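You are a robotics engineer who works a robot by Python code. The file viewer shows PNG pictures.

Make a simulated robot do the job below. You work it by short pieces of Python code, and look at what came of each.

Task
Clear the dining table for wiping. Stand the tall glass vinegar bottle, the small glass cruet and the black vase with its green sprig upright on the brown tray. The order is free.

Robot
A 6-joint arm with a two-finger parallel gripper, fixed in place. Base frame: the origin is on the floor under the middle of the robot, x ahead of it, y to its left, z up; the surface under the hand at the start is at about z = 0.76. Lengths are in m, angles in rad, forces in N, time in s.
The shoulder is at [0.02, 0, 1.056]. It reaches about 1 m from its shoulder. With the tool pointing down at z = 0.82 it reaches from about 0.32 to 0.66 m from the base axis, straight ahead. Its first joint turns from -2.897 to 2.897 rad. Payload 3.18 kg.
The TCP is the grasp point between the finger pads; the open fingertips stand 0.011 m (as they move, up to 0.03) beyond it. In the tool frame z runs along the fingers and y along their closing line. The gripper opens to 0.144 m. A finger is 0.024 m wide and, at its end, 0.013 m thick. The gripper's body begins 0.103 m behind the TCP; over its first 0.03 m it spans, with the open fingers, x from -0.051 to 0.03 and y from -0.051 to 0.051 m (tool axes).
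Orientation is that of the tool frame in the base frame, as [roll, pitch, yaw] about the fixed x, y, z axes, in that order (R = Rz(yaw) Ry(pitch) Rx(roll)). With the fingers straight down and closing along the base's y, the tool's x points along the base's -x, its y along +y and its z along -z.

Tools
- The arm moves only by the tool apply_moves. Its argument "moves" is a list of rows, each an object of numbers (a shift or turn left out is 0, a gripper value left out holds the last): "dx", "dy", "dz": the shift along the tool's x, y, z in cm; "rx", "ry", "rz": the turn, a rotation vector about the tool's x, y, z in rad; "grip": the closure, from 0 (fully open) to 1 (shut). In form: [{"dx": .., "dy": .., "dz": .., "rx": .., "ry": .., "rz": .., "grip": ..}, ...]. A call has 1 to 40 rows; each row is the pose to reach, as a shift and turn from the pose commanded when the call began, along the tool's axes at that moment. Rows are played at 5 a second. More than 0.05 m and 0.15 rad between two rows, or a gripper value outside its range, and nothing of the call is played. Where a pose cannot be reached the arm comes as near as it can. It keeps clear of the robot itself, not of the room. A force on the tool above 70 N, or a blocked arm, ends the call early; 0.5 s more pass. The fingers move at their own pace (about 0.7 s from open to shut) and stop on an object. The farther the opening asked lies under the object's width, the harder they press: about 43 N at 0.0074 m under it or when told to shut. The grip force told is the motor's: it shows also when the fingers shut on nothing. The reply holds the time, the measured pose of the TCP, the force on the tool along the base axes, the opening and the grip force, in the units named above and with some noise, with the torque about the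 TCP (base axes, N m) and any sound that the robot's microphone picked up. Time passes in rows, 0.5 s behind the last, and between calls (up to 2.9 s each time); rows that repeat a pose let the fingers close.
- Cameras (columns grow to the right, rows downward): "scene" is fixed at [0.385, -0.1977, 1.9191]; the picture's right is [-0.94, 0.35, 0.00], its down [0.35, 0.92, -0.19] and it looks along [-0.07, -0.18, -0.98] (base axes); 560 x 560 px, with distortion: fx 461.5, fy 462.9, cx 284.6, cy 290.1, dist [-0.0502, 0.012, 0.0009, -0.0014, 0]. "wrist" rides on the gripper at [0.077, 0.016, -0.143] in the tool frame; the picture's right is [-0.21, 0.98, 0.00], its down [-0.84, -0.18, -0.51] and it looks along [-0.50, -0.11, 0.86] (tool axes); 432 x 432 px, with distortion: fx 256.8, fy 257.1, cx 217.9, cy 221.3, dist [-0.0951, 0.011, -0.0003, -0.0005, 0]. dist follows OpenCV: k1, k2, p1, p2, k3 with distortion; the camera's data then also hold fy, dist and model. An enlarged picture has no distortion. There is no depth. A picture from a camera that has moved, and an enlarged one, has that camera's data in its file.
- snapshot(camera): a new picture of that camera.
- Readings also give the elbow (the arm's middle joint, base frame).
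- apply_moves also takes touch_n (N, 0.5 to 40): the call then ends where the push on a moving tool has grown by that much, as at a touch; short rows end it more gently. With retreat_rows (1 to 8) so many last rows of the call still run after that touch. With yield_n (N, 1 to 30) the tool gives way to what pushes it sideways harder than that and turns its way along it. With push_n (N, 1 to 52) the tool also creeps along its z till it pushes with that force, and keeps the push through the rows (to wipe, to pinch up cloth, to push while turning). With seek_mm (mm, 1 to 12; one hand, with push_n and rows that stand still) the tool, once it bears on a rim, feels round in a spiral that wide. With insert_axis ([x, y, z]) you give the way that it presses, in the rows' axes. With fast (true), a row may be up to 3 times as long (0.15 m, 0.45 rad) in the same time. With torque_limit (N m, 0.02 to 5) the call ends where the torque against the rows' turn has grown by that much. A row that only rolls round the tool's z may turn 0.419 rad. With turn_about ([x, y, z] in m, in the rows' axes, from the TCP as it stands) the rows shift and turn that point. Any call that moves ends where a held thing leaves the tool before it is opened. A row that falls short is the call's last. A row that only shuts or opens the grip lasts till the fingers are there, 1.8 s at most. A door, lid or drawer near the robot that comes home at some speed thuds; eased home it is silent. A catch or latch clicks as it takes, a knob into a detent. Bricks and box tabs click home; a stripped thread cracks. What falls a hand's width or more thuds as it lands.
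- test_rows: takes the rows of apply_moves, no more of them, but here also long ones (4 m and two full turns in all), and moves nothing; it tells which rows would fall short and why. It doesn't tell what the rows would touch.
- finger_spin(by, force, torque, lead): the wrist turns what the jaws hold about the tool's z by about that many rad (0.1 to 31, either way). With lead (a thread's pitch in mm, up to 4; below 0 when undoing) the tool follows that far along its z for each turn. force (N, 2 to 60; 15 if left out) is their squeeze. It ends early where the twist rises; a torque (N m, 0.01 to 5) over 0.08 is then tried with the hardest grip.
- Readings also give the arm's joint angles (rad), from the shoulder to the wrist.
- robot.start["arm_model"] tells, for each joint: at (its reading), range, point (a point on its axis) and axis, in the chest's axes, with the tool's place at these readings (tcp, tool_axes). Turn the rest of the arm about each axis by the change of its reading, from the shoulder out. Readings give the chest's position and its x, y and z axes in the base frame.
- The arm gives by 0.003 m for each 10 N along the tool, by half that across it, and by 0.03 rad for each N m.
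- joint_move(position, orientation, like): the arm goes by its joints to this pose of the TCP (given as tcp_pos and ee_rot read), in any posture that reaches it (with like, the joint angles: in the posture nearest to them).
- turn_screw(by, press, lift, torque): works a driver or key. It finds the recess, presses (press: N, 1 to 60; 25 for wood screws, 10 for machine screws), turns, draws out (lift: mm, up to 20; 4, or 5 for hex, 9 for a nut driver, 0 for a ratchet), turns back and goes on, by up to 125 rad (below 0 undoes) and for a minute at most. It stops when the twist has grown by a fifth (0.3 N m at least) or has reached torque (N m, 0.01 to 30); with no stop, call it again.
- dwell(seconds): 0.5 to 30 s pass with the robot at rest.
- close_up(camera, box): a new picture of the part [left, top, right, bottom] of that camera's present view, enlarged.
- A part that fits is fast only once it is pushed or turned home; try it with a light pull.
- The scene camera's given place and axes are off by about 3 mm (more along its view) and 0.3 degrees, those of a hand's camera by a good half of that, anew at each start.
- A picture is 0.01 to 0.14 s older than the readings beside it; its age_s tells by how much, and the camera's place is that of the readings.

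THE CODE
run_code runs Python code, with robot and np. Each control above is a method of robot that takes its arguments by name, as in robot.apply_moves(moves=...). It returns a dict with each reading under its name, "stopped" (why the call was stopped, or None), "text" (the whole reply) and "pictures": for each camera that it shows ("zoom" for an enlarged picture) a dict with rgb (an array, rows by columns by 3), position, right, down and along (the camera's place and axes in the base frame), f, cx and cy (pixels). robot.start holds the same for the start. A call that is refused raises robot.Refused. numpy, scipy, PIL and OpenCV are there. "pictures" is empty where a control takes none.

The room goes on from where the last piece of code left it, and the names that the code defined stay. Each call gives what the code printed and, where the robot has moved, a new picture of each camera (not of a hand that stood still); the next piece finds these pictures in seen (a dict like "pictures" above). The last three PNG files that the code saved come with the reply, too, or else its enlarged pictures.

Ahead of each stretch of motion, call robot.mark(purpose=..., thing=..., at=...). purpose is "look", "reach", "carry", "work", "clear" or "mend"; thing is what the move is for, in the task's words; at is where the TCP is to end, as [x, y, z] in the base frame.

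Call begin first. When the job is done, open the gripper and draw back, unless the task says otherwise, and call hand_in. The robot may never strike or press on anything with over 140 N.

Request:
begin()

```text
The code runs in /workdir/runs/start0.
time_s: 0.0
tcp_pos: [0.3099, -0.1813, 1.0075]
ee_rot: [3.141, 0.001, -3.141]
force: [1.2, 0.2, -0.1]
torque: [0.03, -0.01, -0.01]
gripper_width: 0.1437
finger_force: 0.1
joint angles: [0.56, 0.035, 0.0, 2.194, 0.0, 0.913, -0.559]
elbow: [0.0663, -0.0262, 1.4483]
chest position: [-0.0, -0.0003, 1.0561]
chest axes: [[1.0, 0.0, 0.0], [0.0, 1.0, 0.0], [0.0, 0.0, 1.0]]
at 0 s; pictures: scene, wrist
```

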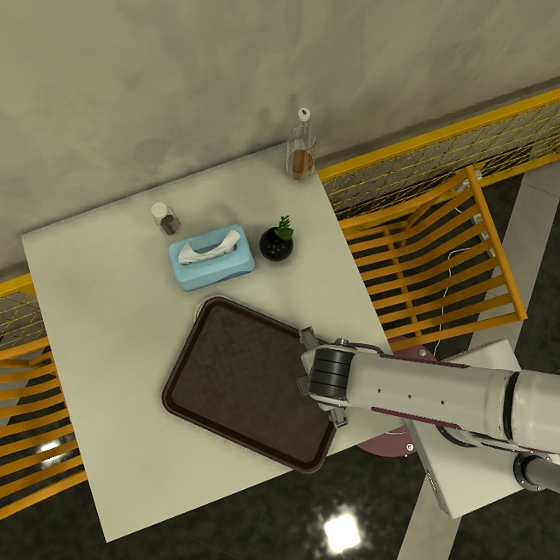

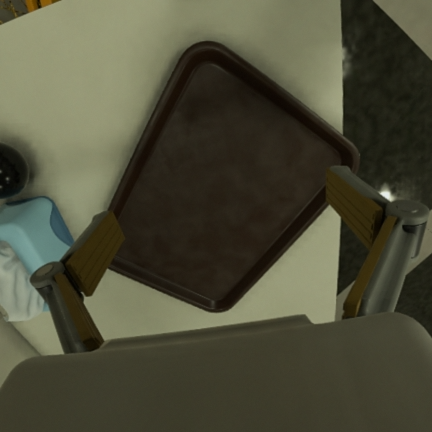

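```python
import json
print({k:v for k,v in robot.start.items() if k!='pictures'})
for c,p in robot.start['pictures'].items():
    print(c,{k:v for k,v in p.items() if k!='rgb'})
z1=robot.close_up(camera='scene',box=[250,95,350,195])
z2=robot.close_up(camera='scene',box=[230,190,330,290])
z3=robot.close_up(camera='scene',box=[120,175,220,275])
print(z1['text'])
print({k:v for k,v in z1['pictures']['zoom'].items() if k!='rgb'}, z1['pictures']['zoom']['rgb'].shape)
```

```text
{'stopped': None, 'text': 'time_s: 0.0\ntcp_pos: [0.3099, -0.1813, 1.0075]\nee_rot: [3.141, 0.001, -3.141]\nforce: [1.2, 0.2, -0.1]\ntorque: [0.03, -0.01, -0.01]\ngripper_width: 0.1437\nfinger_force: 0.1\njoint angles: [0.56, 0.035, 0.0, 2.194, 0.0, 0.913, -0.559]\nelbow: [0.0663, -0.0262, 1.4483]\nchest position: [-0.0, -0.0003, 1.0561]\nchest axes: [[1.0, 0.0, 0.0], [0.0, 1.0, 0.0], [0.0, 0.0, 1.0]]', 'time_s': 0.0, 'tcp_pos': [0.3099, -0.1813, 1.0075], 'ee_rot': [3.141, 0.001, -3.141], 'force': [1.2, 0.2, -0.1], 'torque': [0.03, -0.01, -0.01], 'gripper_width': 0.1437, 'finger_force': 0.1, 'joint angles': [0.56, 0.035, 0.0, 2.194, 0.0, 0.913, -0.559], 'elbow': [0.0663, -0.0262, 1.4483], 'chest position': [-0.0, -0.0003, 1.0561], 'chest axes': [[1.0, 0.0, 0.0], [0.0, 1.0, 0.0], [0.0, 0.0, 1.0]], 'arm_model': {'at': [0.55955, 0.03543, 0.0, 2.19388, -0.00035, 0.91211, -0.55903], 'range': [[-2.86234, 2.86234], [-1.46608, 2.05949], [0.0, 0.0], [0.03491, 2.56563], [-2.86234, 2.86234], [-2.00713, 0.95993], [-3.00197, 3.00197]], 'point': [[0.02, 0.0, -0.1684], [0.02, 0.0, 0.0], [0.0235, -0.0022, 0.118], [0.0642, -0.0277, 0.3919], [0.1562, -0.0853, 0.3563], [0.3096, -0.1814, 0.2162], [0.3097, -0.1814, 0.1462]], 'axis': [[0.0, 0.0, -1.0], [0.5308, 0.8475, 0.0], [0.0, 0.0, 0.0], [0.5308, 0.8475, 0.0], [0.6703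, -0.4198, -0.6119], [0.5306, 0.8476, -0.0003], [0.0001, -0.0004, -1.0]], 'slides': [False, False, False, False, False, False, False], 'tcp': [0.3097, -0.1815, -0.0498], 'tool_axes': [[-1.0, 0.0002, -0.0001], [0.0002, 1.0, -0.0004], [0.0001, -0.0004, -1.0]]}}
scene {'position': array([ 0.385 , -0.1977,  1.9191]), 'right': array([-0.9359,  0.3522,  0.    ]), 'down': array([ 0.3457,  0.9185, -0.192 ]), 'along': array([-0.0676, -0.1797, -0.9814]), 'f': 461.5, 'cx': 284.6, 'cy': 290.1, 'fy': 462.9, 'dist': array([-0.0502,  0.012 ,  0.0009, -0.0014,  0.    ]), 'model': 'radial', 'age_s': 0.024}
wrist {'position': array([ 0.2326, -0.1649,  1.1493]), 'right': array([ 2.088e-01,  9.779e-01, -4.000e-04]), 'down': array([ 0.8425, -0.1796,  0.5079]), 'along': array([ 0.4966, -0.1064, -0.8614]), 'f': 256.8, 'cx': 217.9, 'cy': 221.3, 'fy': 257.1, 'dist': array([-0.0951,  0.011 , -0.0003, -0.0005,  0.    ]), 'model': 'radial', 'age_s': 0.042}
5.51 times; it has an f, cx and cy of its own
{'position': array([ 0.385 , -0.1977,  1.9191]), 'right': array([-0.9359,  0.3522,  0.    ]), 'down': array([ 0.3457,  0.9185, -0.192 ]), 'along': array([-0.0676, -0.1797, -0.9814]), 'f': 2542.8, 'cx': 193.3, 'cy': 1083.6, 'age_s': 0.024} (560, 560, 3)
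at 0 s; pictures: 002_zoom.png, 003_zoom.png, 004_zoom.png
```

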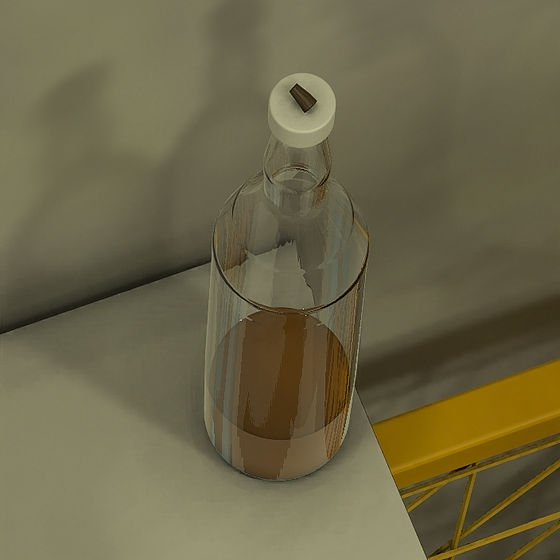

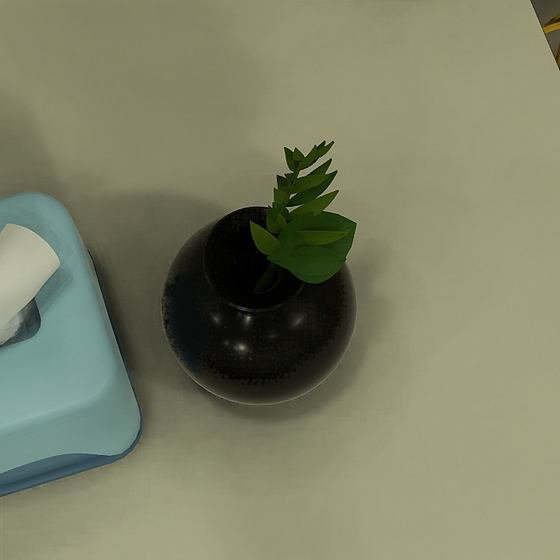

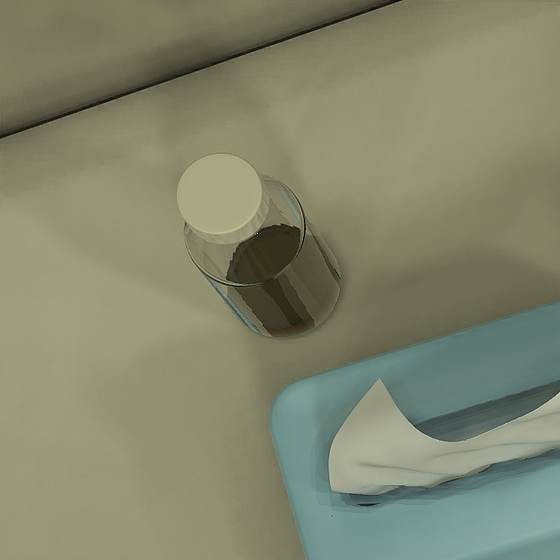

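```python
z4=robot.close_up(camera='scene',box=[150,280,350,480])
z5=robot.close_up(camera='scene',box=[170,270,263,363])
z6=robot.close_up(camera='wrist',box=[80,20,380,320])
```

```text
at 0 s; pictures: 005_zoom.png, 006_zoom.png, 007_zoom.png
```

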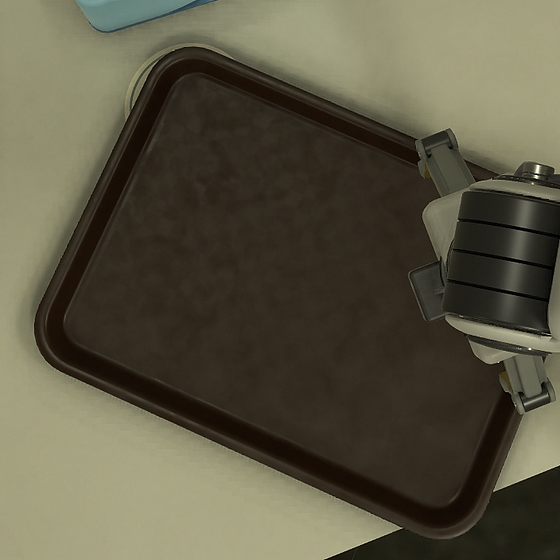

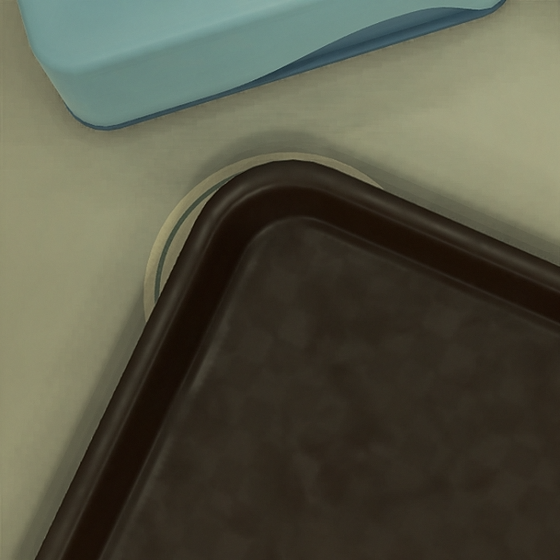

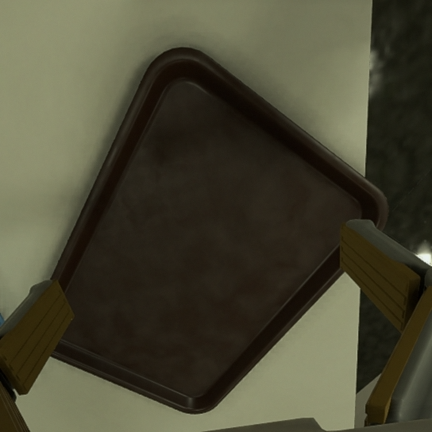

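```python
import cv2
from PIL import Image, ImageDraw
from scipy.spatial.transform import Rotation as Rot
def ray(p,u,v):
    if 'dist' in p and p['dist'] is not None:
        K=np.array([[p['f'],0,p['cx']],[0,p.get('fy',p['f']),p['cy']],[0,0,1.]])
        x,y=cv2.undistortPoints(np.array([[[u,v]]],float),K,np.array(p['dist'],float))[0,0]
    else:
        x=(u-p['cx'])/p['f']; y=(v-p['cy'])/p.get('fy',p['f'])
    d=np.array(p['along'])+x*np.array(p['right'])+y*np.array(p['down'])
    return np.array(p['position'],float),d/np.linalg.norm(d)
def onz(p,u,v,z):
    o,d=ray(p,u,v); return o+d*(z-o[2])/d[2]
def proj(p,P):
    P=np.atleast_2d(P)-np.array(p['position'])
    x=P@np.array(p['right']);y=P@np.array(p['down']);z=P@np.array(p['along'])
    x=x/z;y=y/z
    if 'dist' in p and p['dist'] is not None:
        k1,k2,p1,p2,k3=p['dist'];r2=x*x+y*y
        s=1+k1*r2+k2*r2*r2+k3*r2**3
        x,y=x*s+2*p1*x*y+p2*(r2+2*x*x),y*s+p1*(r2+2*y*y)+2*p2*x*y
    return np.stack([p['f']*x+p['cx'],p.get('fy',p['f'])*y+p['cy']],-1)
def tri(*obs):
    A=np.zeros((3,3));b=np.zeros(3);rs=[]
    for p,u,v in obs:
        o,d=ray(p,u,v);M=np.eye(3)-np.outer(d,d);A+=M;b+=M@o;rs.append((o,M))
    P=np.linalg.solve(A,b)
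    return P,[round(float(np.linalg.norm(M@(P-o))),4) for o,M in rs]
S=robot.start['pictures']['scene'];W=robot.start['pictures']['wrist']
Z=lambda z:z['pictures']['zoom']
np.set_printoptions(precision=4,suppress=True)
for n,(u,v) in dict(t1=(21,236),t2=(106,541),t3=(305,140),t4=(392,350),t5=(380,435)).items(): print(n,onz(S,u,v,0.76))
print('bottle base front',onz(Z(z1),278,481,0.76),onz(Z(z1),204,420,0.76),onz(Z(z1),350,425,0.76))
print('vase',onz(Z(z2),259,305,0.80))
print('cruet',onz(Z(z3),296,292,0.76))
for n,(u,v) in dict(a=(190,75),b=(65,340),c=(445,505)).items(): print(n,onz(Z(z4),u,v,0.765))
for n,(u,v) in dict(a=(185,80),b=(200,397),c=(370,215)).items(): print(n,onz(Z(z6),u,v,0.765))
for n,(u,v) in dict(a=(167,245),b=(240,222),c=(256,268),d=(185,291)).items(): print('box',n,onz(S,u,v,0.8))
```

```text
t1 [ 0.909  -0.7938  0.76  ]
t2 [0.909  0.0032 0.76  ]
t3 [ 0.1047 -0.7827  0.76  ]
t4 [ 0.1069 -0.1725  0.76  ]
t5 [0.214 0.006 0.76 ]
bottle base front [ 0.1612 -0.6753  0.76  ] [ 0.1837 -0.7178  0.76  ] [ 0.1177 -0.6902  0.76  ]
vase [ 0.2862 -0.5197  0.8   ]
cruet [ 0.522  -0.6726  0.76  ]
a [ 0.48   -0.4289  0.765 ]
b [ 0.6594 -0.245   0.765 ]
c [0.3971 0.0006 0.765 ]
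a [ 0.2166 -0.1733  0.765 ]
b [ 0.647 -0.248  0.765]
c [0.3919 0.0087 0.765 ]
box a [ 0.5451 -0.6157  0.8   ]
box b [ 0.3521 -0.6076  0.8   ]
box c [ 0.355  -0.4802  0.8   ]
box d [ 0.5393 -0.4873  0.8   ]
at 0 s; pictures: none, as the robot has not moved
```

```python
def circ(c,r,z,n=60):
    t=np.linspace(0,2*np.pi,n);return np.stack([c[0]+r*np.cos(t),c[1]+r*np.sin(t),np.full(n,z)],-1)
def overlay(p,curves,name,scale=2,gain=1.0):
    im=Image.fromarray(np.clip(p['rgb'].astype(float)*gain,0,255).astype(np.uint8)).resize((p['rgb'].shape[1]*scale,p['rgb'].shape[0]*scale),Image.LANCZOS);d=ImageDraw.Draw(im)
    for c in curves:
        q=(proj(p,c)+0.5)*scale-0.5;d.line([tuple(x) for x in q],fill=(255,0,0),width=1)
    im.save(name)
def height_on_axis(p,u,v,c):
    o,d=ray(p,u,v);t=np.dot(np.array(c[:2])-o[:2],d[:2])/np.dot(d[:2],d[:2]);return o+t*d
from scipy.optimize import least_squares
def fitc(p,pts,z):
    P=np.array([onz(p,u,v,z)[:2] for u,v in pts])
    r=least_squares(lambda x:np.linalg.norm(P-x[:2],axis=1)-x[2],[*P.mean(0),0.02]);return r.x,np.abs(r.fun).max()
print('bottle base',fitc(Z(z1),[(206,432),(220,458),(245,475),(278,481),(310,474),(335,455),(347,430)],0.763))
for z in (0.90,0.92,0.94,0.96): print('shoulder',z,fitc(Z(z1),[(213,245),(222,275),(250,301),(290,311),(330,304),(358,280),(369,245)],z))
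for z in (1.0,1.02,1.04,1.06): print('cap',z,fitc(Z(z1),[(270,102),(280,81),(303,73),(326,82),(336,103),(326,124),(303,133),(280,124)],z))
print('cruet base',fitc(Z(z3),[(262,334),(285,338),(310,333),(330,315),(340,292),(340,275)],0.762))
for z in (0.82,0.84,0.86): print('cr shoulder',z,fitc(Z(z3),[(186,240),(198,267),(220,282),(245,286),(275,277),(297,255),(305,228),(296,198)],z))
for z in (0.86,0.88,0.9): print('cr cap',z,fitc(Z(z3),[(177,195),(190,164),(220,153),(250,165),(262,193),(250,222),(220,234),(190,224)],z))
for z in (0.79,0.80,0.81): print('vase',z,fitc(Z(z2),[(162,305),(175,255),(190,372),(258,404),(325,377),(356,305),(350,275)],z))
for z in (0.84,0.86,0.88): print('vase rim',z,fitc(Z(z2),[(203,260),(215,225),(255,206),(215,293),(255,311),(290,298)],z))
```

```text
bottle base (array([ 0.15  , -0.7076,  0.0358]), np.float64(0.00032695738307314537))
shoulder 0.9 (array([ 0.1425, -0.7207,  0.0343]), np.float64(0.0005605955255342451))
shoulder 0.92 (array([ 0.1472, -0.7105,  0.0337]), np.float64(0.0005495937489882544))
shoulder 0.94 (array([ 0.152 , -0.7002,  0.033 ]), np.float64(0.0005385919723308943))
shoulder 0.96 (array([ 0.1568, -0.6899,  0.0323]), np.float64(0.0005275901956996523))
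cap 1.0 (array([ 0.1406, -0.7232,  0.0131]), np.float64(0.00010896698928971812))
cap 1.02 (array([ 0.1459, -0.7118,  0.0128]), np.float64(0.00010659582228165175))
cap 1.04 (array([ 0.1512, -0.7004,  0.0125]), np.float64(0.00010422465527705829))
cap 1.06 (array([ 0.1566, -0.6889,  0.0123]), np.float64(0.00010185348826665871))
cruet base (array([ 0.5251, -0.6759,  0.0257]), np.float64(0.00034255537334376))
cr shoulder 0.82 (array([ 0.5273, -0.6844,  0.027 ]), np.float64(0.0001226901983413728))
cr shoulder 0.84 (array([ 0.5247, -0.6756,  0.0265]), np.float64(0.00012045764093057687))
cr shoulder 0.86 (array([ 0.5221, -0.6667,  0.026 ]), np.float64(0.00011822508351466698))
cr cap 0.86 (array([ 0.5276, -0.6864,  0.0188]), np.float64(0.0005147673061914361))
cr cap 0.88 (array([ 0.5249, -0.6772,  0.0184]), np.float64(0.0005050464613388199))
cr cap 0.9 (array([ 0.5222, -0.668 ,  0.018 ]), np.float64(0.000495325616538967))
vase 0.79 (array([ 0.2858, -0.5218,  0.0446]), np.float64(0.0010198301841535251))
vase 0.8 (array([ 0.2867, -0.5189,  0.0442]), np.float64(0.0010107979453691796))
vase 0.81 (array([ 0.2876, -0.516 ,  0.0438]), np.float64(0.001001765706560985))
vase rim 0.84 (array([ 0.2835, -0.5285,  0.0237]), np.float64(0.0003814612146231938))
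vase rim 0.86 (array([ 0.2853, -0.5224,  0.0232]), np.float64(0.0003743912262048378))
vase rim 0.88 (array([ 0.2872, -0.5162,  0.0228]), np.float64(0.0003673212378793485))
at 0 s; pictures: none, as the robot has not moved
```

```python
print('coaster',fitc(Z(z5),[(145,310),(145,275),(157,235),(180,203),(230,166),(290,153),(340,163),(380,186)],0.768))
def tray_contour(p,thr,keep):
    g=p['rgb'].astype(float)
    m=(g[...,1]<thr).astype(np.uint8)
    m=cv2.morphologyEx(m,cv2.MORPH_OPEN,np.ones((3,3),np.uint8))
    cs,_=cv2.findContours(m,cv2.RETR_EXTERNAL,cv2.CHAIN_APPROX_NONE)
    c=max(cs,key=cv2.contourArea)[:,0,:]
    return np.array([q for q in c if keep(*q)])
c1=tray_contour(Z(z4),75,lambda u,v:(u<410 and v<520 and not (u>385 and v>400)))
c2=tray_contour(Z(z6),55,lambda u,v:(u<358 and 20<v<414 and not(u<80 and 270<v<365) and not (u>335 and v>215) and u>40))
for nm,p,c in (('a.png',Z(z4),c1),('b.png',Z(z6),c2)):
    im=np.clip(p['rgb']*1.8,0,255).astype(np.uint8).copy();im[c[:,1],c[:,0]]=(255,0,0);Image.fromarray(im).save(nm)
def rr_sd(xy,a,b,r):
    q=np.abs(xy)-[a-r,b-r];return np.linalg.norm(np.maximum(q,0),axis=1)+np.minimum(q.max(1),0)-r
rays=[[ray(p,u,v) for u,v in c[::4]] for p,c in ((Z(z4),c1),(Z(z6),c2))]
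O=np.array([o for rs in rays for o,d in rs]);D=np.array([d for rs in rays for o,d in rs])
def res(x):
    R=Rot.from_euler('xyz',x[3:6]).as_matrix();o=(O-x[:3])@R;d=D@R
    P=o-d*(o[:,2]/d[:,2])[:,None]
    return rr_sd(P[:,:2],*x[6:9])
r=least_squares(res,[0.437,-0.212,0.785,0,0,-0.76,0.2,0.15,0.03],loss='soft_l1',f_scale=0.001)
print(r.x,np.degrees(r.x[3:6]),np.std(r.fun))
tr=r.x;Rt=Rot.from_euler('xyz',tr[3:6]).as_matrix()
for sx,sy in((1,-1),(1,1),(-1,1),(-1,-1)):print(tr[:3]+Rt@[sx*tr[6],sy*tr[7],0])
```

```text
coaster (array([ 0.4896, -0.4001,  0.0592]), np.float64(0.0004465943241365178))
[ 0.4382 -0.2136  0.7671 -0.0319 -0.0049 -0.7651  0.2146  0.1563  0.042 ] [ -1.8305  -0.2835 -43.8355] 0.002558129954039772
[ 0.4848 -0.4748  0.7732]
[ 0.7012 -0.2495  0.7632]
[0.3917 0.0477 0.7611]
[ 0.1752 -0.1776  0.7711]
at 0 s; pictures: a.png, b.png
```

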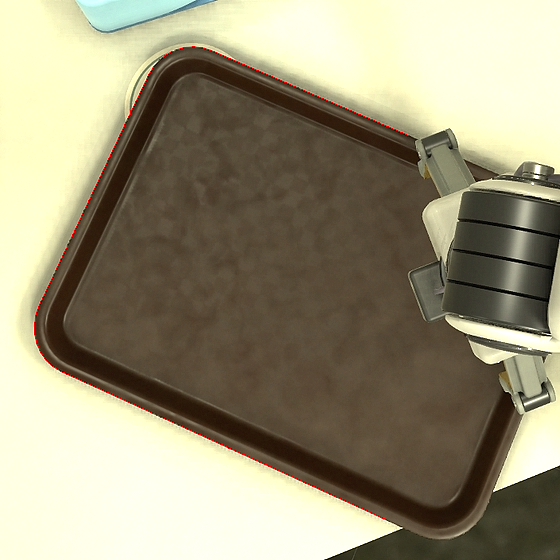

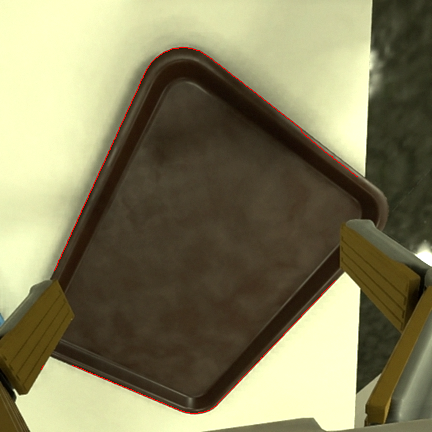

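```python
def edge_pts(p,a,b,n=20,w=5):
    g=cv2.GaussianBlur(p['rgb'][...,1].astype(np.float32),(0,0),0.7);a=np.array(a,float);b=np.array(b,float)
    t=(b-a)/np.linalg.norm(b-a);nn=np.array([-t[1],t[0]]);out=[]
    from scipy.ndimage import map_coordinates
    for s in np.linspace(0,1,n):
        q=a+s*(b-a);k=np.arange(-w,w+.01,.1);P=q+k[:,None]*nn
        v=map_coordinates(g,[P[:,1],P[:,0]],order=3,mode='nearest');i=np.argmax(np.abs(np.gradient(v)));out.append(P[i])
    return np.array(out)
eS=edge_pts(S,(120,536),(280,476));eW=edge_pts(W,(340,10),(342,120));eW2=edge_pts(W,(339,230),(336,300))
for z in (0.74,0.75,0.76):
    a=np.array([onz(S,*q,z) for q in eS]);b=np.array([onz(W,*q,z) for q in np.r_[eW,eW2]])
    print(z,np.polyfit(a[:,0],a[:,1],1),np.polyfit(b[:,0],b[:,1],1),a[:,1].mean(),b[:,1].mean())
eS=edge_pts(S,(324,187),(385,335));eW=edge_pts(W,(3,24),(55,4))
for z in (0.74,0.75,0.76):
    a=np.array([onz(S,*q,z) for q in eS]);b=np.array([onz(W,*q,z) for q in eW])
    print(z,np.median(a,0),np.median(b,0))
z7=robot.close_up(camera='wrist',box=[0,120,110,230])
z8=robot.close_up(camera='wrist',box=[0,190,150,340])
z9=robot.close_up(camera='scene',box=[160,200,270,310])
```

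```text
0.74 [0.0016 0.008 ] [-0.0039  0.0129] 0.009089531774982246 0.011174023353151815
0.75 [0.0016 0.0063] [-0.0039  0.0086] 0.007335740478442665 0.006872190385813626
0.76 [0.0016 0.0045] [-0.0039  0.0043] 0.005581949181903077 0.0025703574184754428
0.74 [ 0.1037 -0.4217  0.74  ] [ 0.0925 -0.3988  0.74  ]
0.75 [ 0.1061 -0.4198  0.75  ] [ 0.096 -0.393  0.75 ]
0.76 [ 0.1085 -0.4179  0.76  ] [ 0.0994 -0.3873  0.76  ]
at 0 s; pictures: 008_zoom.png, 009_zoom.png, 010_zoom.png
```

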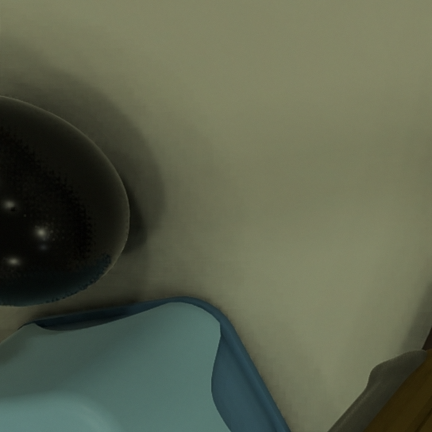

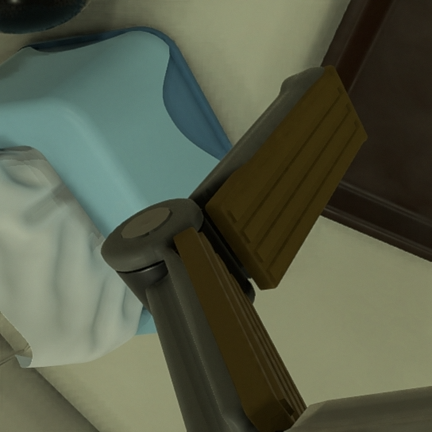

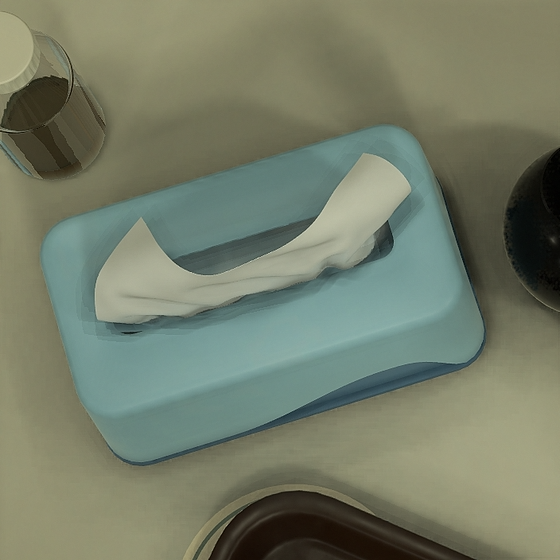

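```python
print('box corner',tri((Z(z9),480,356),(Z(z8),160,34)))
print('tissue tip',tri((Z(z9),141,218),(Z(z8),30,365)))
print('tissue tip',tri((Z(z9),97,320),(Z(z8),141,330)))
print('top corner',tri((Z(z9),455,300),(Z(z8),68,108)))
am=robot.start['arm_model'];CH=np.array(robot.start['chest position'])
q0=np.array(am['at']);PT=np.array(am['point']);AX=np.array(am['axis']);RG=np.array(am['range'])
T0=np.eye(4);T0[:3,:3]=np.array(am['tool_axes']).T;T0[:3,3]=am['tcp']
def fk(q,pts=False):
    T=np.eye(4);P=[]
    for i in range(7):
        P.append((T@np.r_[PT[i],1])[:3]+CH)
        if i==2:continue
        R=Rot.from_rotvec(AX[i]/np.linalg.norm(AX[i])*(q[i]-q0[i])).as_matrix();M=np.eye(4);M[:3,:3]=R;M[:3,3]=PT[i]-R@PT[i];T=T@M
    T=T@T0;T[:3,3]+=CH
    return (T,np.array(P)) if pts else T
idx=[0,1,3,4,5,6]
def ik(p,R,qi):
    def f(x):
        q=np.zeros(7);q[idx]=x;T=fk(q)
        return np.r_[T[:3,3]-p,0.3*Rot.from_matrix(T[:3,:3]@R.T).as_rotvec()]
    r=least_squares(f,np.clip(np.array(qi)[idx],RG[idx,0]+1e-4,RG[idx,1]-1e-4),bounds=(RG[idx,0],RG[idx,1]))
    q=np.zeros(7);q[idx]=r.x;return q,np.linalg.norm(r.fun)
def ori(az,pitch):
    # fingers point to azimuth az, pitch deg below level; camera (tool +x) on the under side
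    a,t=np.radians(az),np.radians(pitch)
    z=np.array([np.cos(a)*np.cos(t),np.sin(a)*np.cos(t),-np.sin(t)]);y=np.array([-np.sin(a),np.cos(a),0.]);return np.stack([np.cross(y,z),y,z],1)
print(ori(0,90))
for nm,p,az,pt in [('vase',(0.287,-0.519,0.795),-61,45),('vase',(0.287,-0.519,0.795),-80,45),('bottle',(0.15,-0.708,0.87),-80,38),('cruet',(0.525,-0.676,0.815),-52,55),('cruet',(0.525,-0.676,0.815),-52,62),
   ('P1',(0.468,-0.323,0.80),-35,45),('P1b',(0.468,-0.323,0.88),-35,38),('P2',(0.552,-0.237,0.88),-23,38),('P3',(0.464,-0.155,0.82),-18,55),('P3',(0.464,-0.155,0.80),-18,45)]:
    q,e=ik(np.array(p),ori(az,pt),[-np.radians(az),0.5,0,1.8,0,0,0]);print(nm,q,round(e,4))
```

```text
box corner (array([ 0.3555, -0.4904,  0.7579]), [0.0049, 0.0049])
tissue tip (array([ 0.4851, -0.5653,  0.9028]), [0.0008, 0.0008])
tissue tip (array([ 0.5223, -0.5459,  0.8527]), [0.0029, 0.0029])
top corner (array([ 0.3604, -0.4992,  0.8391]), [0.0034, 0.0034])
[[-1. -0.  0.]
 [ 0.  1.  0.]
 [-0.  0. -1.]]
vase [ 1.1101  0.7794  0.      2.2014 -0.055  -0.6247  0.0125] 0.0
vase [ 0.9583  0.7889  0.      2.1619  0.545  -0.6167 -0.1394] 0.0
bottle [ 1.3863  0.7928  0.      1.8201  0.0213 -0.3788 -0.0136] 0.0
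cruet [ 0.9338  1.1914  0.      0.8974  0.0351  0.4424 -0.0531] 0.0
cruet [ 0.9328  1.2932  0.      0.621   0.0176  0.739  -0.0351] 0.0
P1 [ 0.6312  0.7444  0.      2.3043 -0.0225 -0.6924  0.003 ] 0.0
P1b [ 0.6325  0.5665  0.      2.3914 -0.0257 -0.7238  0.0061] 0.0
P2 [ 0.4284  0.5957  0.      2.2961 -0.0347 -0.6577  0.011 ] 0.0
P3 [ 0.3455  0.5641  0.      2.4676 -0.0374 -0.5009  0.0072] 0.0
P3 [ 0.3495  0.7201  0.      2.5527 -0.0314 -0.9164 -0.0057] 0.0
at 0 s; pictures: none, as the robot has not moved
```

```python
from scipy.interpolate import CubicSpline, PchipInterpolator
class St: pass
st=St();st.p=np.array(robot.start['tcp_pos']);st.R=Rot.from_euler('xyz',robot.start['ee_rot']).as_matrix();st.g=0.0;st.q=np.array(robot.start['joint angles'])
def plan(wps,vmax=0.04,wmax=0.11,ramp=3,gspan=(0,1)):
    """wps: list of (pos,R,grip). Smooth curve from the commanded pose, eased at both ends."""
    P=np.array([st.p]+[w[0] for w in wps],float);rv=np.array([np.zeros(3)]+[Rot.from_matrix(st.R.T@w[1]).as_rotvec() for w in wps]);G=np.array([st.g]+[w[2] for w in wps],float)
    k=np.r_[0,np.cumsum(np.maximum(np.maximum(np.linalg.norm(np.diff(P,axis=0),axis=1)/vmax,np.linalg.norm(np.diff(rv,axis=0),axis=1)/wmax),1e-3))]
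    f=PchipInterpolator(k,np.c_[P,rv,G]);u=np.linspace(0,k[-1],600);X=f(u)
    ds=np.maximum(np.linalg.norm(np.diff(X[:,:3],axis=0),axis=1)/vmax,np.linalg.norm(np.diff(X[:,3:6],axis=0),axis=1)/wmax);s=np.r_[0,np.cumsum(ds)]
    n=2
    while True:
        v=np.array([min(1,(i+1)/(ramp+1),(n-i)/(ramp+1)) for i in range(n)])
        if v.sum()>=s[-1]:break
        n+=1
    X=f(np.interp(np.cumsum(v)/v.sum()*s[-1],s,u))
    return [(x[:3],st.R@Rot.from_rotvec(x[3:6]).as_matrix(),float(np.clip(x[6],0,1))) for x in X]
def rows_of(path):
    out=[]
    for p,R,g in path:
        d=st.R.T@(p-st.p)*100;r=Rot.from_matrix(st.R.T@R).as_rotvec()
        out.append(dict(dx=float(d[0]),dy=float(d[1]),dz=float(d[2]),rx=float(r[0]),ry=float(r[1]),rz=float(r[2]),grip=float(g)))
    return out
def check(path,show=True):
    q=st.q
    for p,R,g in path:
        q,e=ik(p,R,q);T,P=fk(q,True)
        if show:print(p,round(g,2),'q',np.round(q[idx],2),'err',round(e,4),'cam',p+R@[0.077,0.016,-0.143],'wrist',np.round(P[5],2))
    print(robot.test_rows(moves=rows_of(path))['text'])
def go(path,**kw):
    r=robot.apply_moves(moves=rows_of(path),**kw)
    if r['stopped'] is None: st.p,st.R,st.g=path[-1]
    else: st.p=np.array(r['tcp_pos']);st.R=Rot.from_euler('xyz',r['ee_rot']).as_matrix();st.g=path[-1][2]
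    st.q=np.array(r['joint angles']);st.last=r;print(r['text']);print('cmd',st.p);return r
for z in (0.8,0.9):print('chair rail',onz(S,472,170,z),onz(S,522,318,z))
for z in (0.9,0.95,1.0):print('sprig tip',onz(Z(z2),334,141,z),'leaf',onz(Z(z2),356,225,z))
path=plan([(np.array([0.235,-0.405,0.945]),ori(-55,48),0.45)])
check(path)
```

```text
chair rail [-0.2688 -0.5299  0.8   ] [-0.2183 -0.1299  0.8   ]
chair rail [-0.2104 -0.5002  0.9   ] [-0.1644 -0.1359  0.9   ]
sprig tip [ 0.2411 -0.5464  0.9   ] leaf [ 0.2455 -0.509   0.9   ]
sprig tip [ 0.2481 -0.5293  0.95  ] leaf [ 0.2523 -0.4937  0.95  ]
sprig tip [ 0.2552 -0.5122  1.    ] leaf [ 0.2592 -0.4784  1.    ]
[ 0.3082 -0.1864  1.0061] 0.01 q [ 0.58  0.03  2.2   0.    0.89 -0.56] err 0.0 cam [ 0.2292 -0.1678  1.1477] wrist [ 0.3  -0.18  1.27]
[ 0.3048 -0.1966  1.0032] 0.03 q [ 0.61  0.02  2.23  0.01  0.85 -0.55] err 0.0 cam [ 0.2224 -0.1723  1.142 ] wrist [ 0.29 -0.19  1.27]
[ 0.2997 -0.2118  0.999 ] 0.06 q [ 0.66  0.    2.26  0.02  0.77 -0.55] err 0.0 cam [ 0.2128 -0.179   1.1332] wrist [ 0.28 -0.2   1.26]
[ 0.2929 -0.2321  0.9933] 0.1 q [ 0.72 -0.01  2.3   0.04  0.67 -0.54] err 0.0 cam [ 0.2012 -0.1877  1.1208] wrist [ 0.25 -0.21  1.26]
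[ 0.2861 -0.2525  0.9876] 0.14 q [ 0.79 -0.01  2.34  0.07  0.57 -0.55] err 0.0 cam [ 0.191  -0.1963  1.1078] wrist [ 0.23 -0.22  1.25]
[ 0.2793 -0.2728  0.9819] 0.18 q [ 0.85 -0.01  2.38  0.12  0.47 -0.57] err 0.0 cam [ 0.1822 -0.2049  1.0942] wrist [ 0.22 -0.22  1.24]
[ 0.2725 -0.2931  0.9763] 0.22 q [ 0.91 -0.    2.42  0.21  0.36 -0.63] err 0.0 cam [ 0.1749 -0.2137  1.0802] wrist [ 0.2  -0.23  1.22]
[ 0.2656 -0.3135  0.9706] 0.27 q [ 0.97  0.02  2.45  0.36  0.26 -0.75] err 0.0 cam [ 0.1691 -0.2228  1.0659] wrist [ 0.18 -0.24  1.21]
[ 0.2588 -0.3338  0.9649] 0.31 q [ 1.02  0.04  2.48  0.71  0.16 -1.06] err 0.0 cam [ 0.1647 -0.2323  1.0513] wrist [ 0.17 -0.24  1.2 ]
[ 0.252  -0.3542  0.9592] 0.35 q [ 1.07  0.08  2.5   1.55  0.12 -1.85] err 0.0 cam [ 0.1618 -0.2423  1.0365] wrist [ 0.16 -0.25  1.18]
[ 0.2452 -0.3745  0.9535] 0.39 q [ 1.11  0.12  2.52  2.32  0.18 -2.57] err 0.0 cam [ 0.1603 -0.253   1.0218] wrist [ 0.15 -0.25  1.17]
[ 0.2401 -0.3897  0.9493] 0.42 q [ 1.14  0.15  2.53  2.58  0.25 -2.79] err 0.0 cam [ 0.16   -0.2615  1.0107] wrist [ 0.14 -0.26  1.16]
[ 0.2367 -0.3999  0.9464] 0.44 q [ 1.15  0.18  2.53  2.69  0.31 -2.87] err 0.0 cam [ 0.1602 -0.2675  1.0034] wrist [ 0.13 -0.26  1.15]
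[ 0.235 -0.405  0.945] 0.45 q [ 1.16  0.19  2.54  2.73  0.34 -2.9 ] err 0.0 cam [ 0.1604 -0.2706  0.9997] wrist [ 0.13 -0.26  1.14]
every row is in reach
at 0 s; pictures: scene, wrist
```

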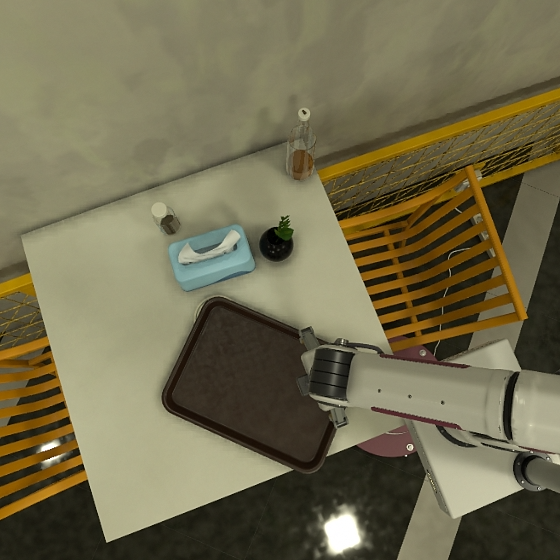

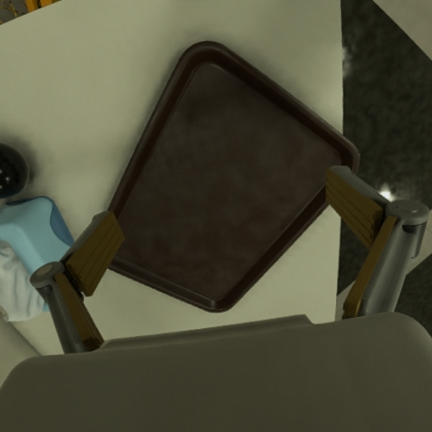

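```python
pa=np.array([0.268,-0.400,0.935]);Ra=ori(-78,43)
qa,e=ik(pa,Ra,[0.9,0.3,0,2.4,0.5,-0.4,-0.3]);print(qa,e)
for s in np.linspace(0,1,9):
    T,P=fk(st.q+(qa-st.q)*s,True);print(T[:3,3],T[:3,2],'cam',T[:3,3]+T[:3,:3]@[0.077,0.016,-0.143])
for p,az,pt in [((0.284,-0.508,0.852),-78,35),((0.284,-0.508,0.852),-78,40),((0.32,-0.41,0.92),-78,35),((0.42,-0.33,0.92),-62,35),((0.548,-0.23,0.86),-45,35)]:
    print(ik(np.array(p),ori(az,pt),qa))
```

```text
[ 0.7899  0.2902  0.      2.5203  0.8323 -0.5643 -0.3348] 1.3428622316431646e-08
[ 0.3094 -0.1817  1.0064] [-0.0002  0.0001 -1.    ] cam [ 0.2325 -0.1657  1.1494]
[ 0.3387 -0.191   0.9864] [ 0.1331 -0.0057 -0.9911] cam [ 0.2461 -0.1642  1.1181]
[ 0.3619 -0.2082  0.9709] [ 0.2492 -0.0459 -0.9674] cam [ 0.2592 -0.1654  1.0902]
[ 0.3767 -0.2334  0.9589] [ 0.3383 -0.1201 -0.9333] cam [ 0.2704 -0.1702  1.0655]
[ 0.3806 -0.265   0.9495] [ 0.3911 -0.2232 -0.8929] cam [ 0.2784 -0.1792  1.0434]
[ 0.372  -0.3008  0.9421] [ 0.4005 -0.3466 -0.8482] cam [ 0.2816 -0.192   1.0236]
[ 0.3499 -0.3375  0.9368] [ 0.3627 -0.4785 -0.7996] cam [ 0.2787 -0.2079  1.0057]
[ 0.3148 -0.3718  0.9341] [ 0.2782 -0.6058 -0.7454] cam [ 0.2686 -0.2255  0.9898]
[ 0.268 -0.4    0.935] [ 0.1521 -0.7154 -0.682 ] cam [ 0.251  -0.243   0.9762]
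(array([ 0.9323,  0.6994,  0.    ,  2.3039,  0.4775, -0.8355, -0.0773]), np.float64(1.599025757004033e-12))
(array([ 0.9477,  0.659 ,  0.    ,  2.2695,  0.5107, -0.6815, -0.1353]), np.float64(1.1837842152856657e-08))
(array([ 0.6574,  0.4594,  0.    ,  2.4554,  0.8357, -0.7963, -0.205 ]), np.float64(5.0651550863460655e-12))
(array([ 0.4323,  0.4661,  0.    ,  2.4366,  0.7832, -0.7789, -0.2052]), np.float64(1.1331030607555489e-14))
(array([ 0.1996,  0.6888,  0.    ,  2.2606,  0.6796, -0.8045, -0.147 ]), np.float64(1.2792214387408444e-09))
at 0 s; pictures: none, as the robot has not moved
```

```python
def jm(p,R,like):
    r=robot.joint_move(position=[float(x) for x in p],orientation=[float(x) for x in Rot.from_matrix(R).as_euler('xyz')],like=[float(x) for x in like])
    st.p=np.array(p,float);st.R=R;st.q=np.array(r['joint angles']);st.last=r;print(r['text']);return r
robot.mark(purpose='reach',thing='black vase with its green sprig',at=[0.284,-0.508,0.85])
r=jm(pa,Ra,qa)
print(Rot.from_matrix(Ra).as_euler('xyz'))
```

```text
time_s: 3.7
tcp_pos: [0.2675, -0.4001, 0.9348]
ee_rot: [3.139, 0.819, 1.78]
force: [-0.6, 0.7, -0.9]
torque: [0.0, 0.01, -0.02]
gripper_width: 0.1437
finger_force: 0.1
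joint angles: [0.792, 0.29, 0.0, 2.519, 0.831, -0.56, -0.335]
elbow: [0.1234, -0.1038, 1.4244]
chest position: [-0.0, -0.0003, 1.0561]
chest axes: [[1.0, 0.0, 0.0], [0.0, 1.0, 0.0], [0.0, 0.0, 1.0]]
[3.1416 0.8203 1.7802]
at 4 s; pictures: scene, wrist
```

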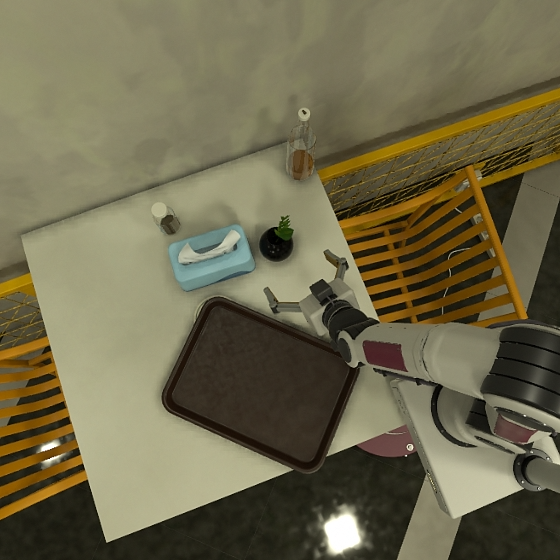

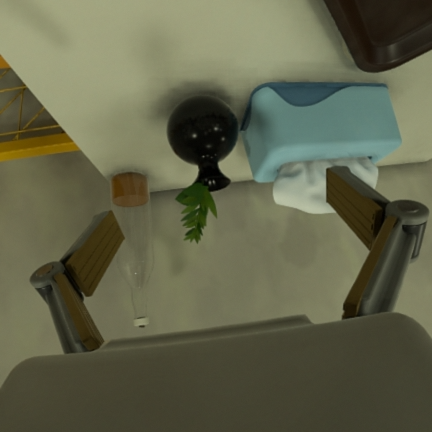

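```python
W1=seen['wrist'];S1=seen['scene']
w1=robot.close_up(camera='wrist',box=[125,85,285,245])
w2=robot.close_up(camera='wrist',box=[50,165,220,335])
w3=robot.close_up(camera='wrist',box=[230,50,420,240])
s1=robot.close_up(camera='scene',box=[250,230,380,360])
def sv(p,name,gain=1.6,scale=2,gamma=0.8):
    im=np.clip(255*(p['rgb']/255.*gain)**gamma,0,255).astype(np.uint8)
    Image.fromarray(im).resize((im.shape[1]*scale,im.shape[0]*scale),Image.LANCZOS).save(name)
sv(Z(w1),'a.png');sv(Z(w2),'b.png');sv(Z(s1),'c.png',1.1)
```

```text
at 4 s; pictures: a.png, b.png, c.png
```

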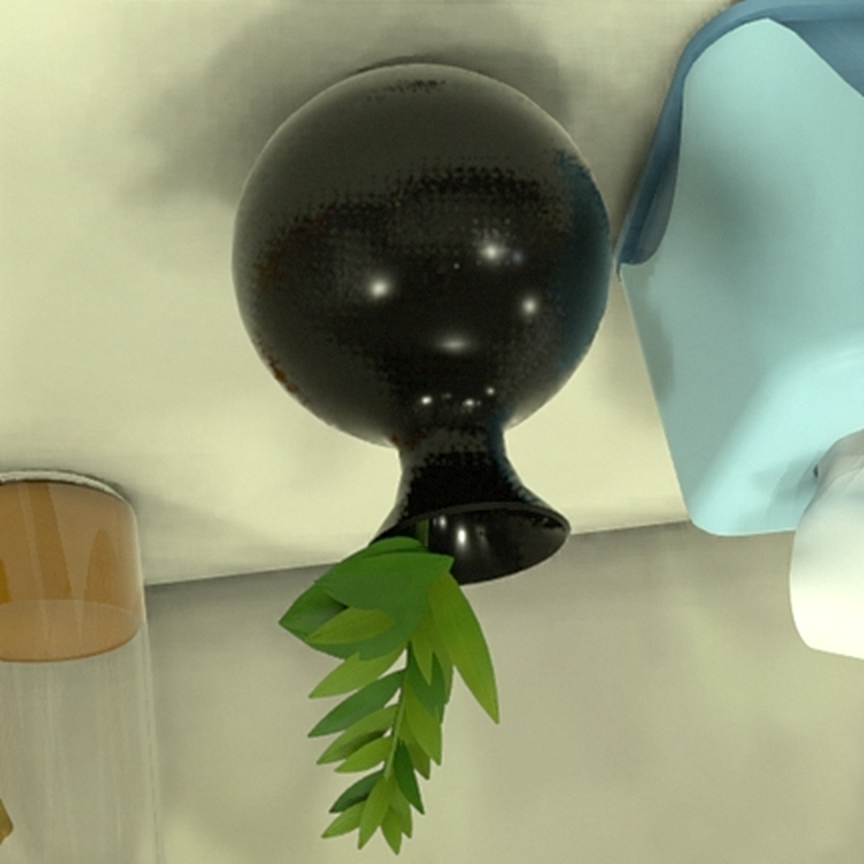

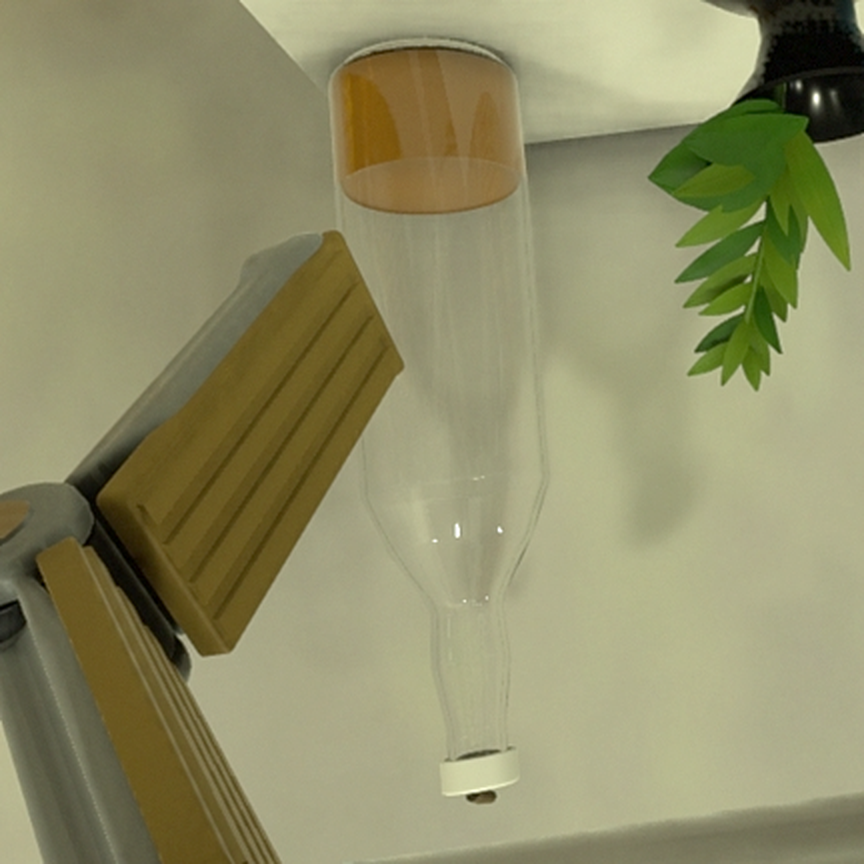

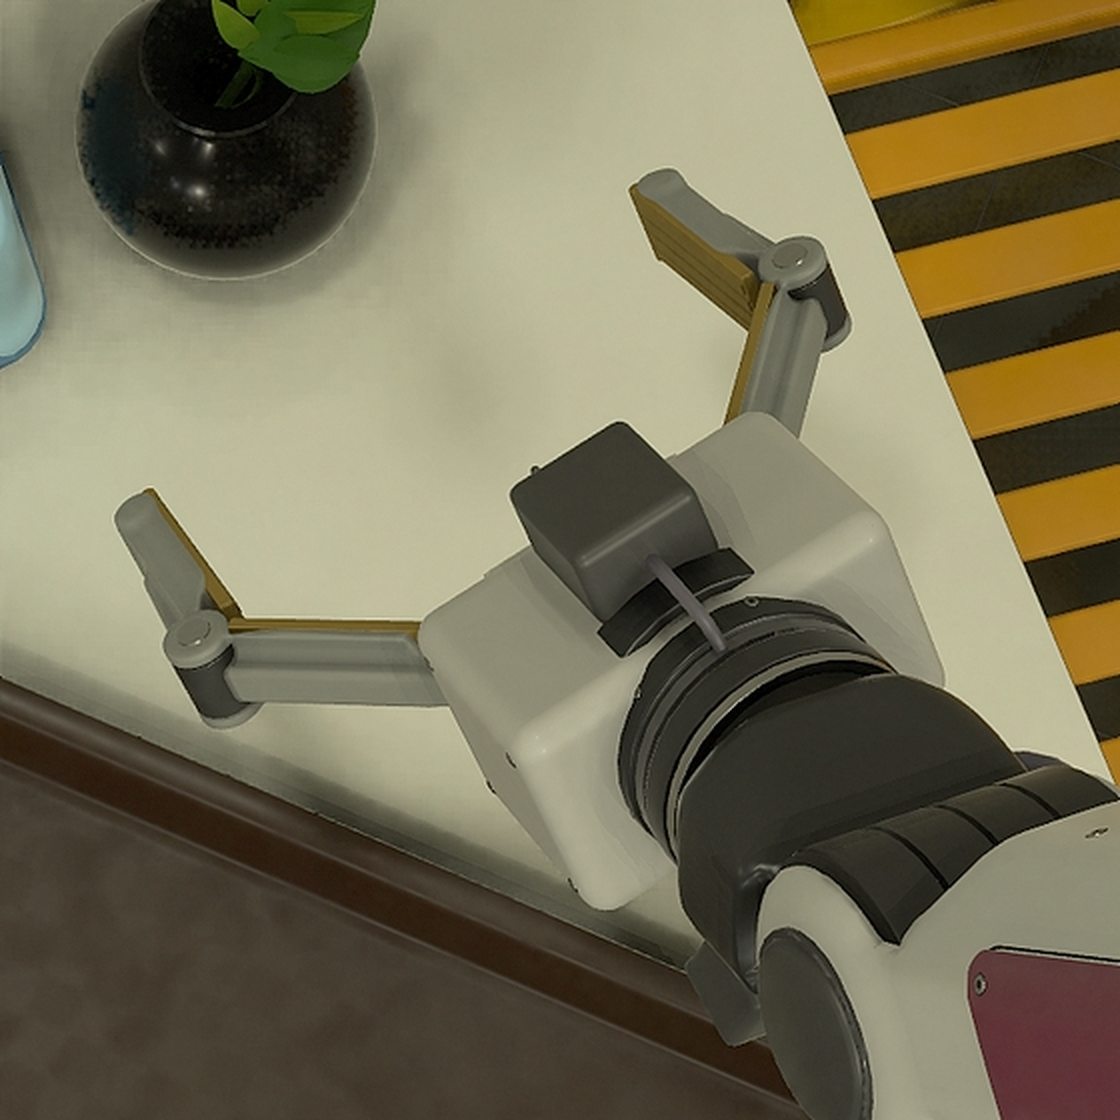

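```python
h=lambda u,v:((u+.5)/2-.5,(v+.5)/2-.5)
print('vase body',tri((Z(z2),259,307),(Z(w1),*h(422,256))))
print('vase rim',tri((Z(z2),255,259),(Z(w1),*h(471,541))))
print('leaf right',tri((Z(z2),356,225),(Z(w1),*h(279,624))))
print('leaf tip near',tri((Z(z2),268,258),(Z(w1),*h(453,560))))
print('leaf up',tri((Z(z2),250,221),(Z(w1),*h(498,723))))
print('twig',tri((Z(z2),334,141),(Z(w1),*h(322,836))))
print('bottle cap',tri((Z(z1),303,103),(Z(w2),*h(481,790))))
print('bottle spout',tri((Z(z1),303,97),(Z(w2),*h(482,799))))
print('liquid',tri((Z(z1),283,375),(Z(w2),*h(431,185))))
def prof(p,c,pts):
    for u,v in pts:
        o,d=ray(p,u,v);P=height_on_axis(p,u,v,c);print('  z %.4f r %.4f'%(P[2],np.linalg.norm(P[:2]-c[:2])),P)
cv_=tri((Z(z2),259,307),(Z(w1),*h(422,256)))[0]
print('vase prof');prof(Z(w1),cv_,[h(233,270),h(610,240),h(398,452),h(503,432),h(400,490),h(515,480),h(372,545),h(570,528)])
cb=tri((Z(z1),303,103),(Z(w2),*h(481,790)))[0]
print('bottle prof');prof(Z(w2),cb,[h(329,90),h(520,80),h(366,495),h(549,475),h(435,610),h(505,605),h(447,750),h(507,745)])
for z in (0.74,0.745,0.75,0.755,0.76):
    print(z,fitc(Z(z1),[(206,432),(220,458),(245,475),(278,481),(310,474),(335,455),(347,430)],z)[0],onz(Z(w2),*h(420,38),z),'| wall',onz(W1,250,183,z))
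# scene camera check on the fingertips
for sg,(u,v) in ((1,(152,489)),(-1,(632,186))):
    P=np.array(st.last['tcp_pos'])+st.R@[-0.012,sg*0.072,0.011];print(proj(Z(s1),P)*2,(u,v))
for sg,(u,v) in ((1,(327,168)),(-1,(114,211))):
    P=np.array(st.last['tcp_pos'])+st.R@[0.012,sg*0.072,0.011];print(proj(W1,P),(u,v))
sv(Z(w3),'a.png')
```

```text
vase body (array([ 0.2826, -0.5216,  0.793 ]), [0.0034, 0.0034])
vase rim (array([ 0.2833, -0.5211,  0.8659]), [0.0032, 0.0032])
leaf right (array([ 0.2396, -0.5146,  0.8821]), [0.0034, 0.0034])
leaf tip near (array([ 0.2785, -0.5179,  0.871 ]), [0.0033, 0.0033])
leaf up (array([ 0.2834, -0.5243,  0.9074]), [0.0033, 0.0033])
twig (array([ 0.2415, -0.5381,  0.9245]), [0.003, 0.003])
bottle cap (array([ 0.1456, -0.7055,  1.0299]), [0.0029, 0.0029])
bottle spout (array([ 0.1455, -0.7062,  1.0329]), [0.0029, 0.0029])
liquid (array([ 0.1457, -0.7041,  0.8078]), [0.0034, 0.0034])
vase prof
  z 0.7946 r 0.0474 [ 0.2353 -0.5187  0.7946]
  z 0.8012 r 0.0405 [ 0.3218 -0.5114  0.8012]
  z 0.8425 r 0.0157 [ 0.267  -0.5224  0.8425]
  z 0.8415 r 0.0086 [ 0.2912 -0.5203  0.8415]
  z 0.8518 r 0.0165 [ 0.2662 -0.5224  0.8518]
  z 0.8536 r 0.0095 [ 0.2921 -0.5202  0.8536]
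  z 0.8642 r 0.0244 [ 0.2582 -0.5221  0.8642]
  z 0.8675 r 0.0198 [ 0.3021 -0.518   0.8675]
bottle prof
  z 0.7683 r 0.0379 [ 0.1095 -0.6941  0.7683]
  z 0.7658 r 0.0336 [ 0.1788 -0.7107  0.7658]
  z 0.9242 r 0.0338 [ 0.1133 -0.6956  0.9242]
  z 0.9250 r 0.0300 [ 0.1752 -0.7104  0.925 ]
  z 0.9675 r 0.0135 [ 0.1325 -0.7021  0.9675]
  z 0.9694 r 0.0103 [ 0.1557 -0.7076  0.9694]
  z 1.0150 r 0.0130 [ 0.133  -0.7023  1.015 ]
  z 1.0171 r 0.0069 [ 0.1524 -0.707   1.0171]
0.74 [ 0.1453 -0.7177  0.0365] [ 0.1397 -0.7161  0.74  ] | wall [ 0.4157 -0.8687  0.74  ]
0.745 [ 0.1463 -0.7155  0.0364] [ 0.1421 -0.7061  0.745 ] | wall [ 0.4123 -0.8555  0.745 ]
0.75 [ 0.1473 -0.7133  0.0362] [ 0.1445 -0.6961  0.75  ] | wall [ 0.4088 -0.8423  0.75  ]
0.755 [ 0.1483 -0.7111  0.0361] [ 0.1468 -0.6861  0.755 ] | wall [ 0.4054 -0.8291  0.755 ]
0.76 [ 0.1494 -0.7089  0.0359] [ 0.1492 -0.6761  0.76  ] | wall [ 0.4019 -0.8159  0.76  ]
[[175.6193 466.2962]] (152, 489)
[[649.025  170.7558]] (632, 186)
[[322.6879 167.7209]] (327, 168)
[[110.6834 209.6651]] (114, 211)
at 4 s; pictures: a.png
```

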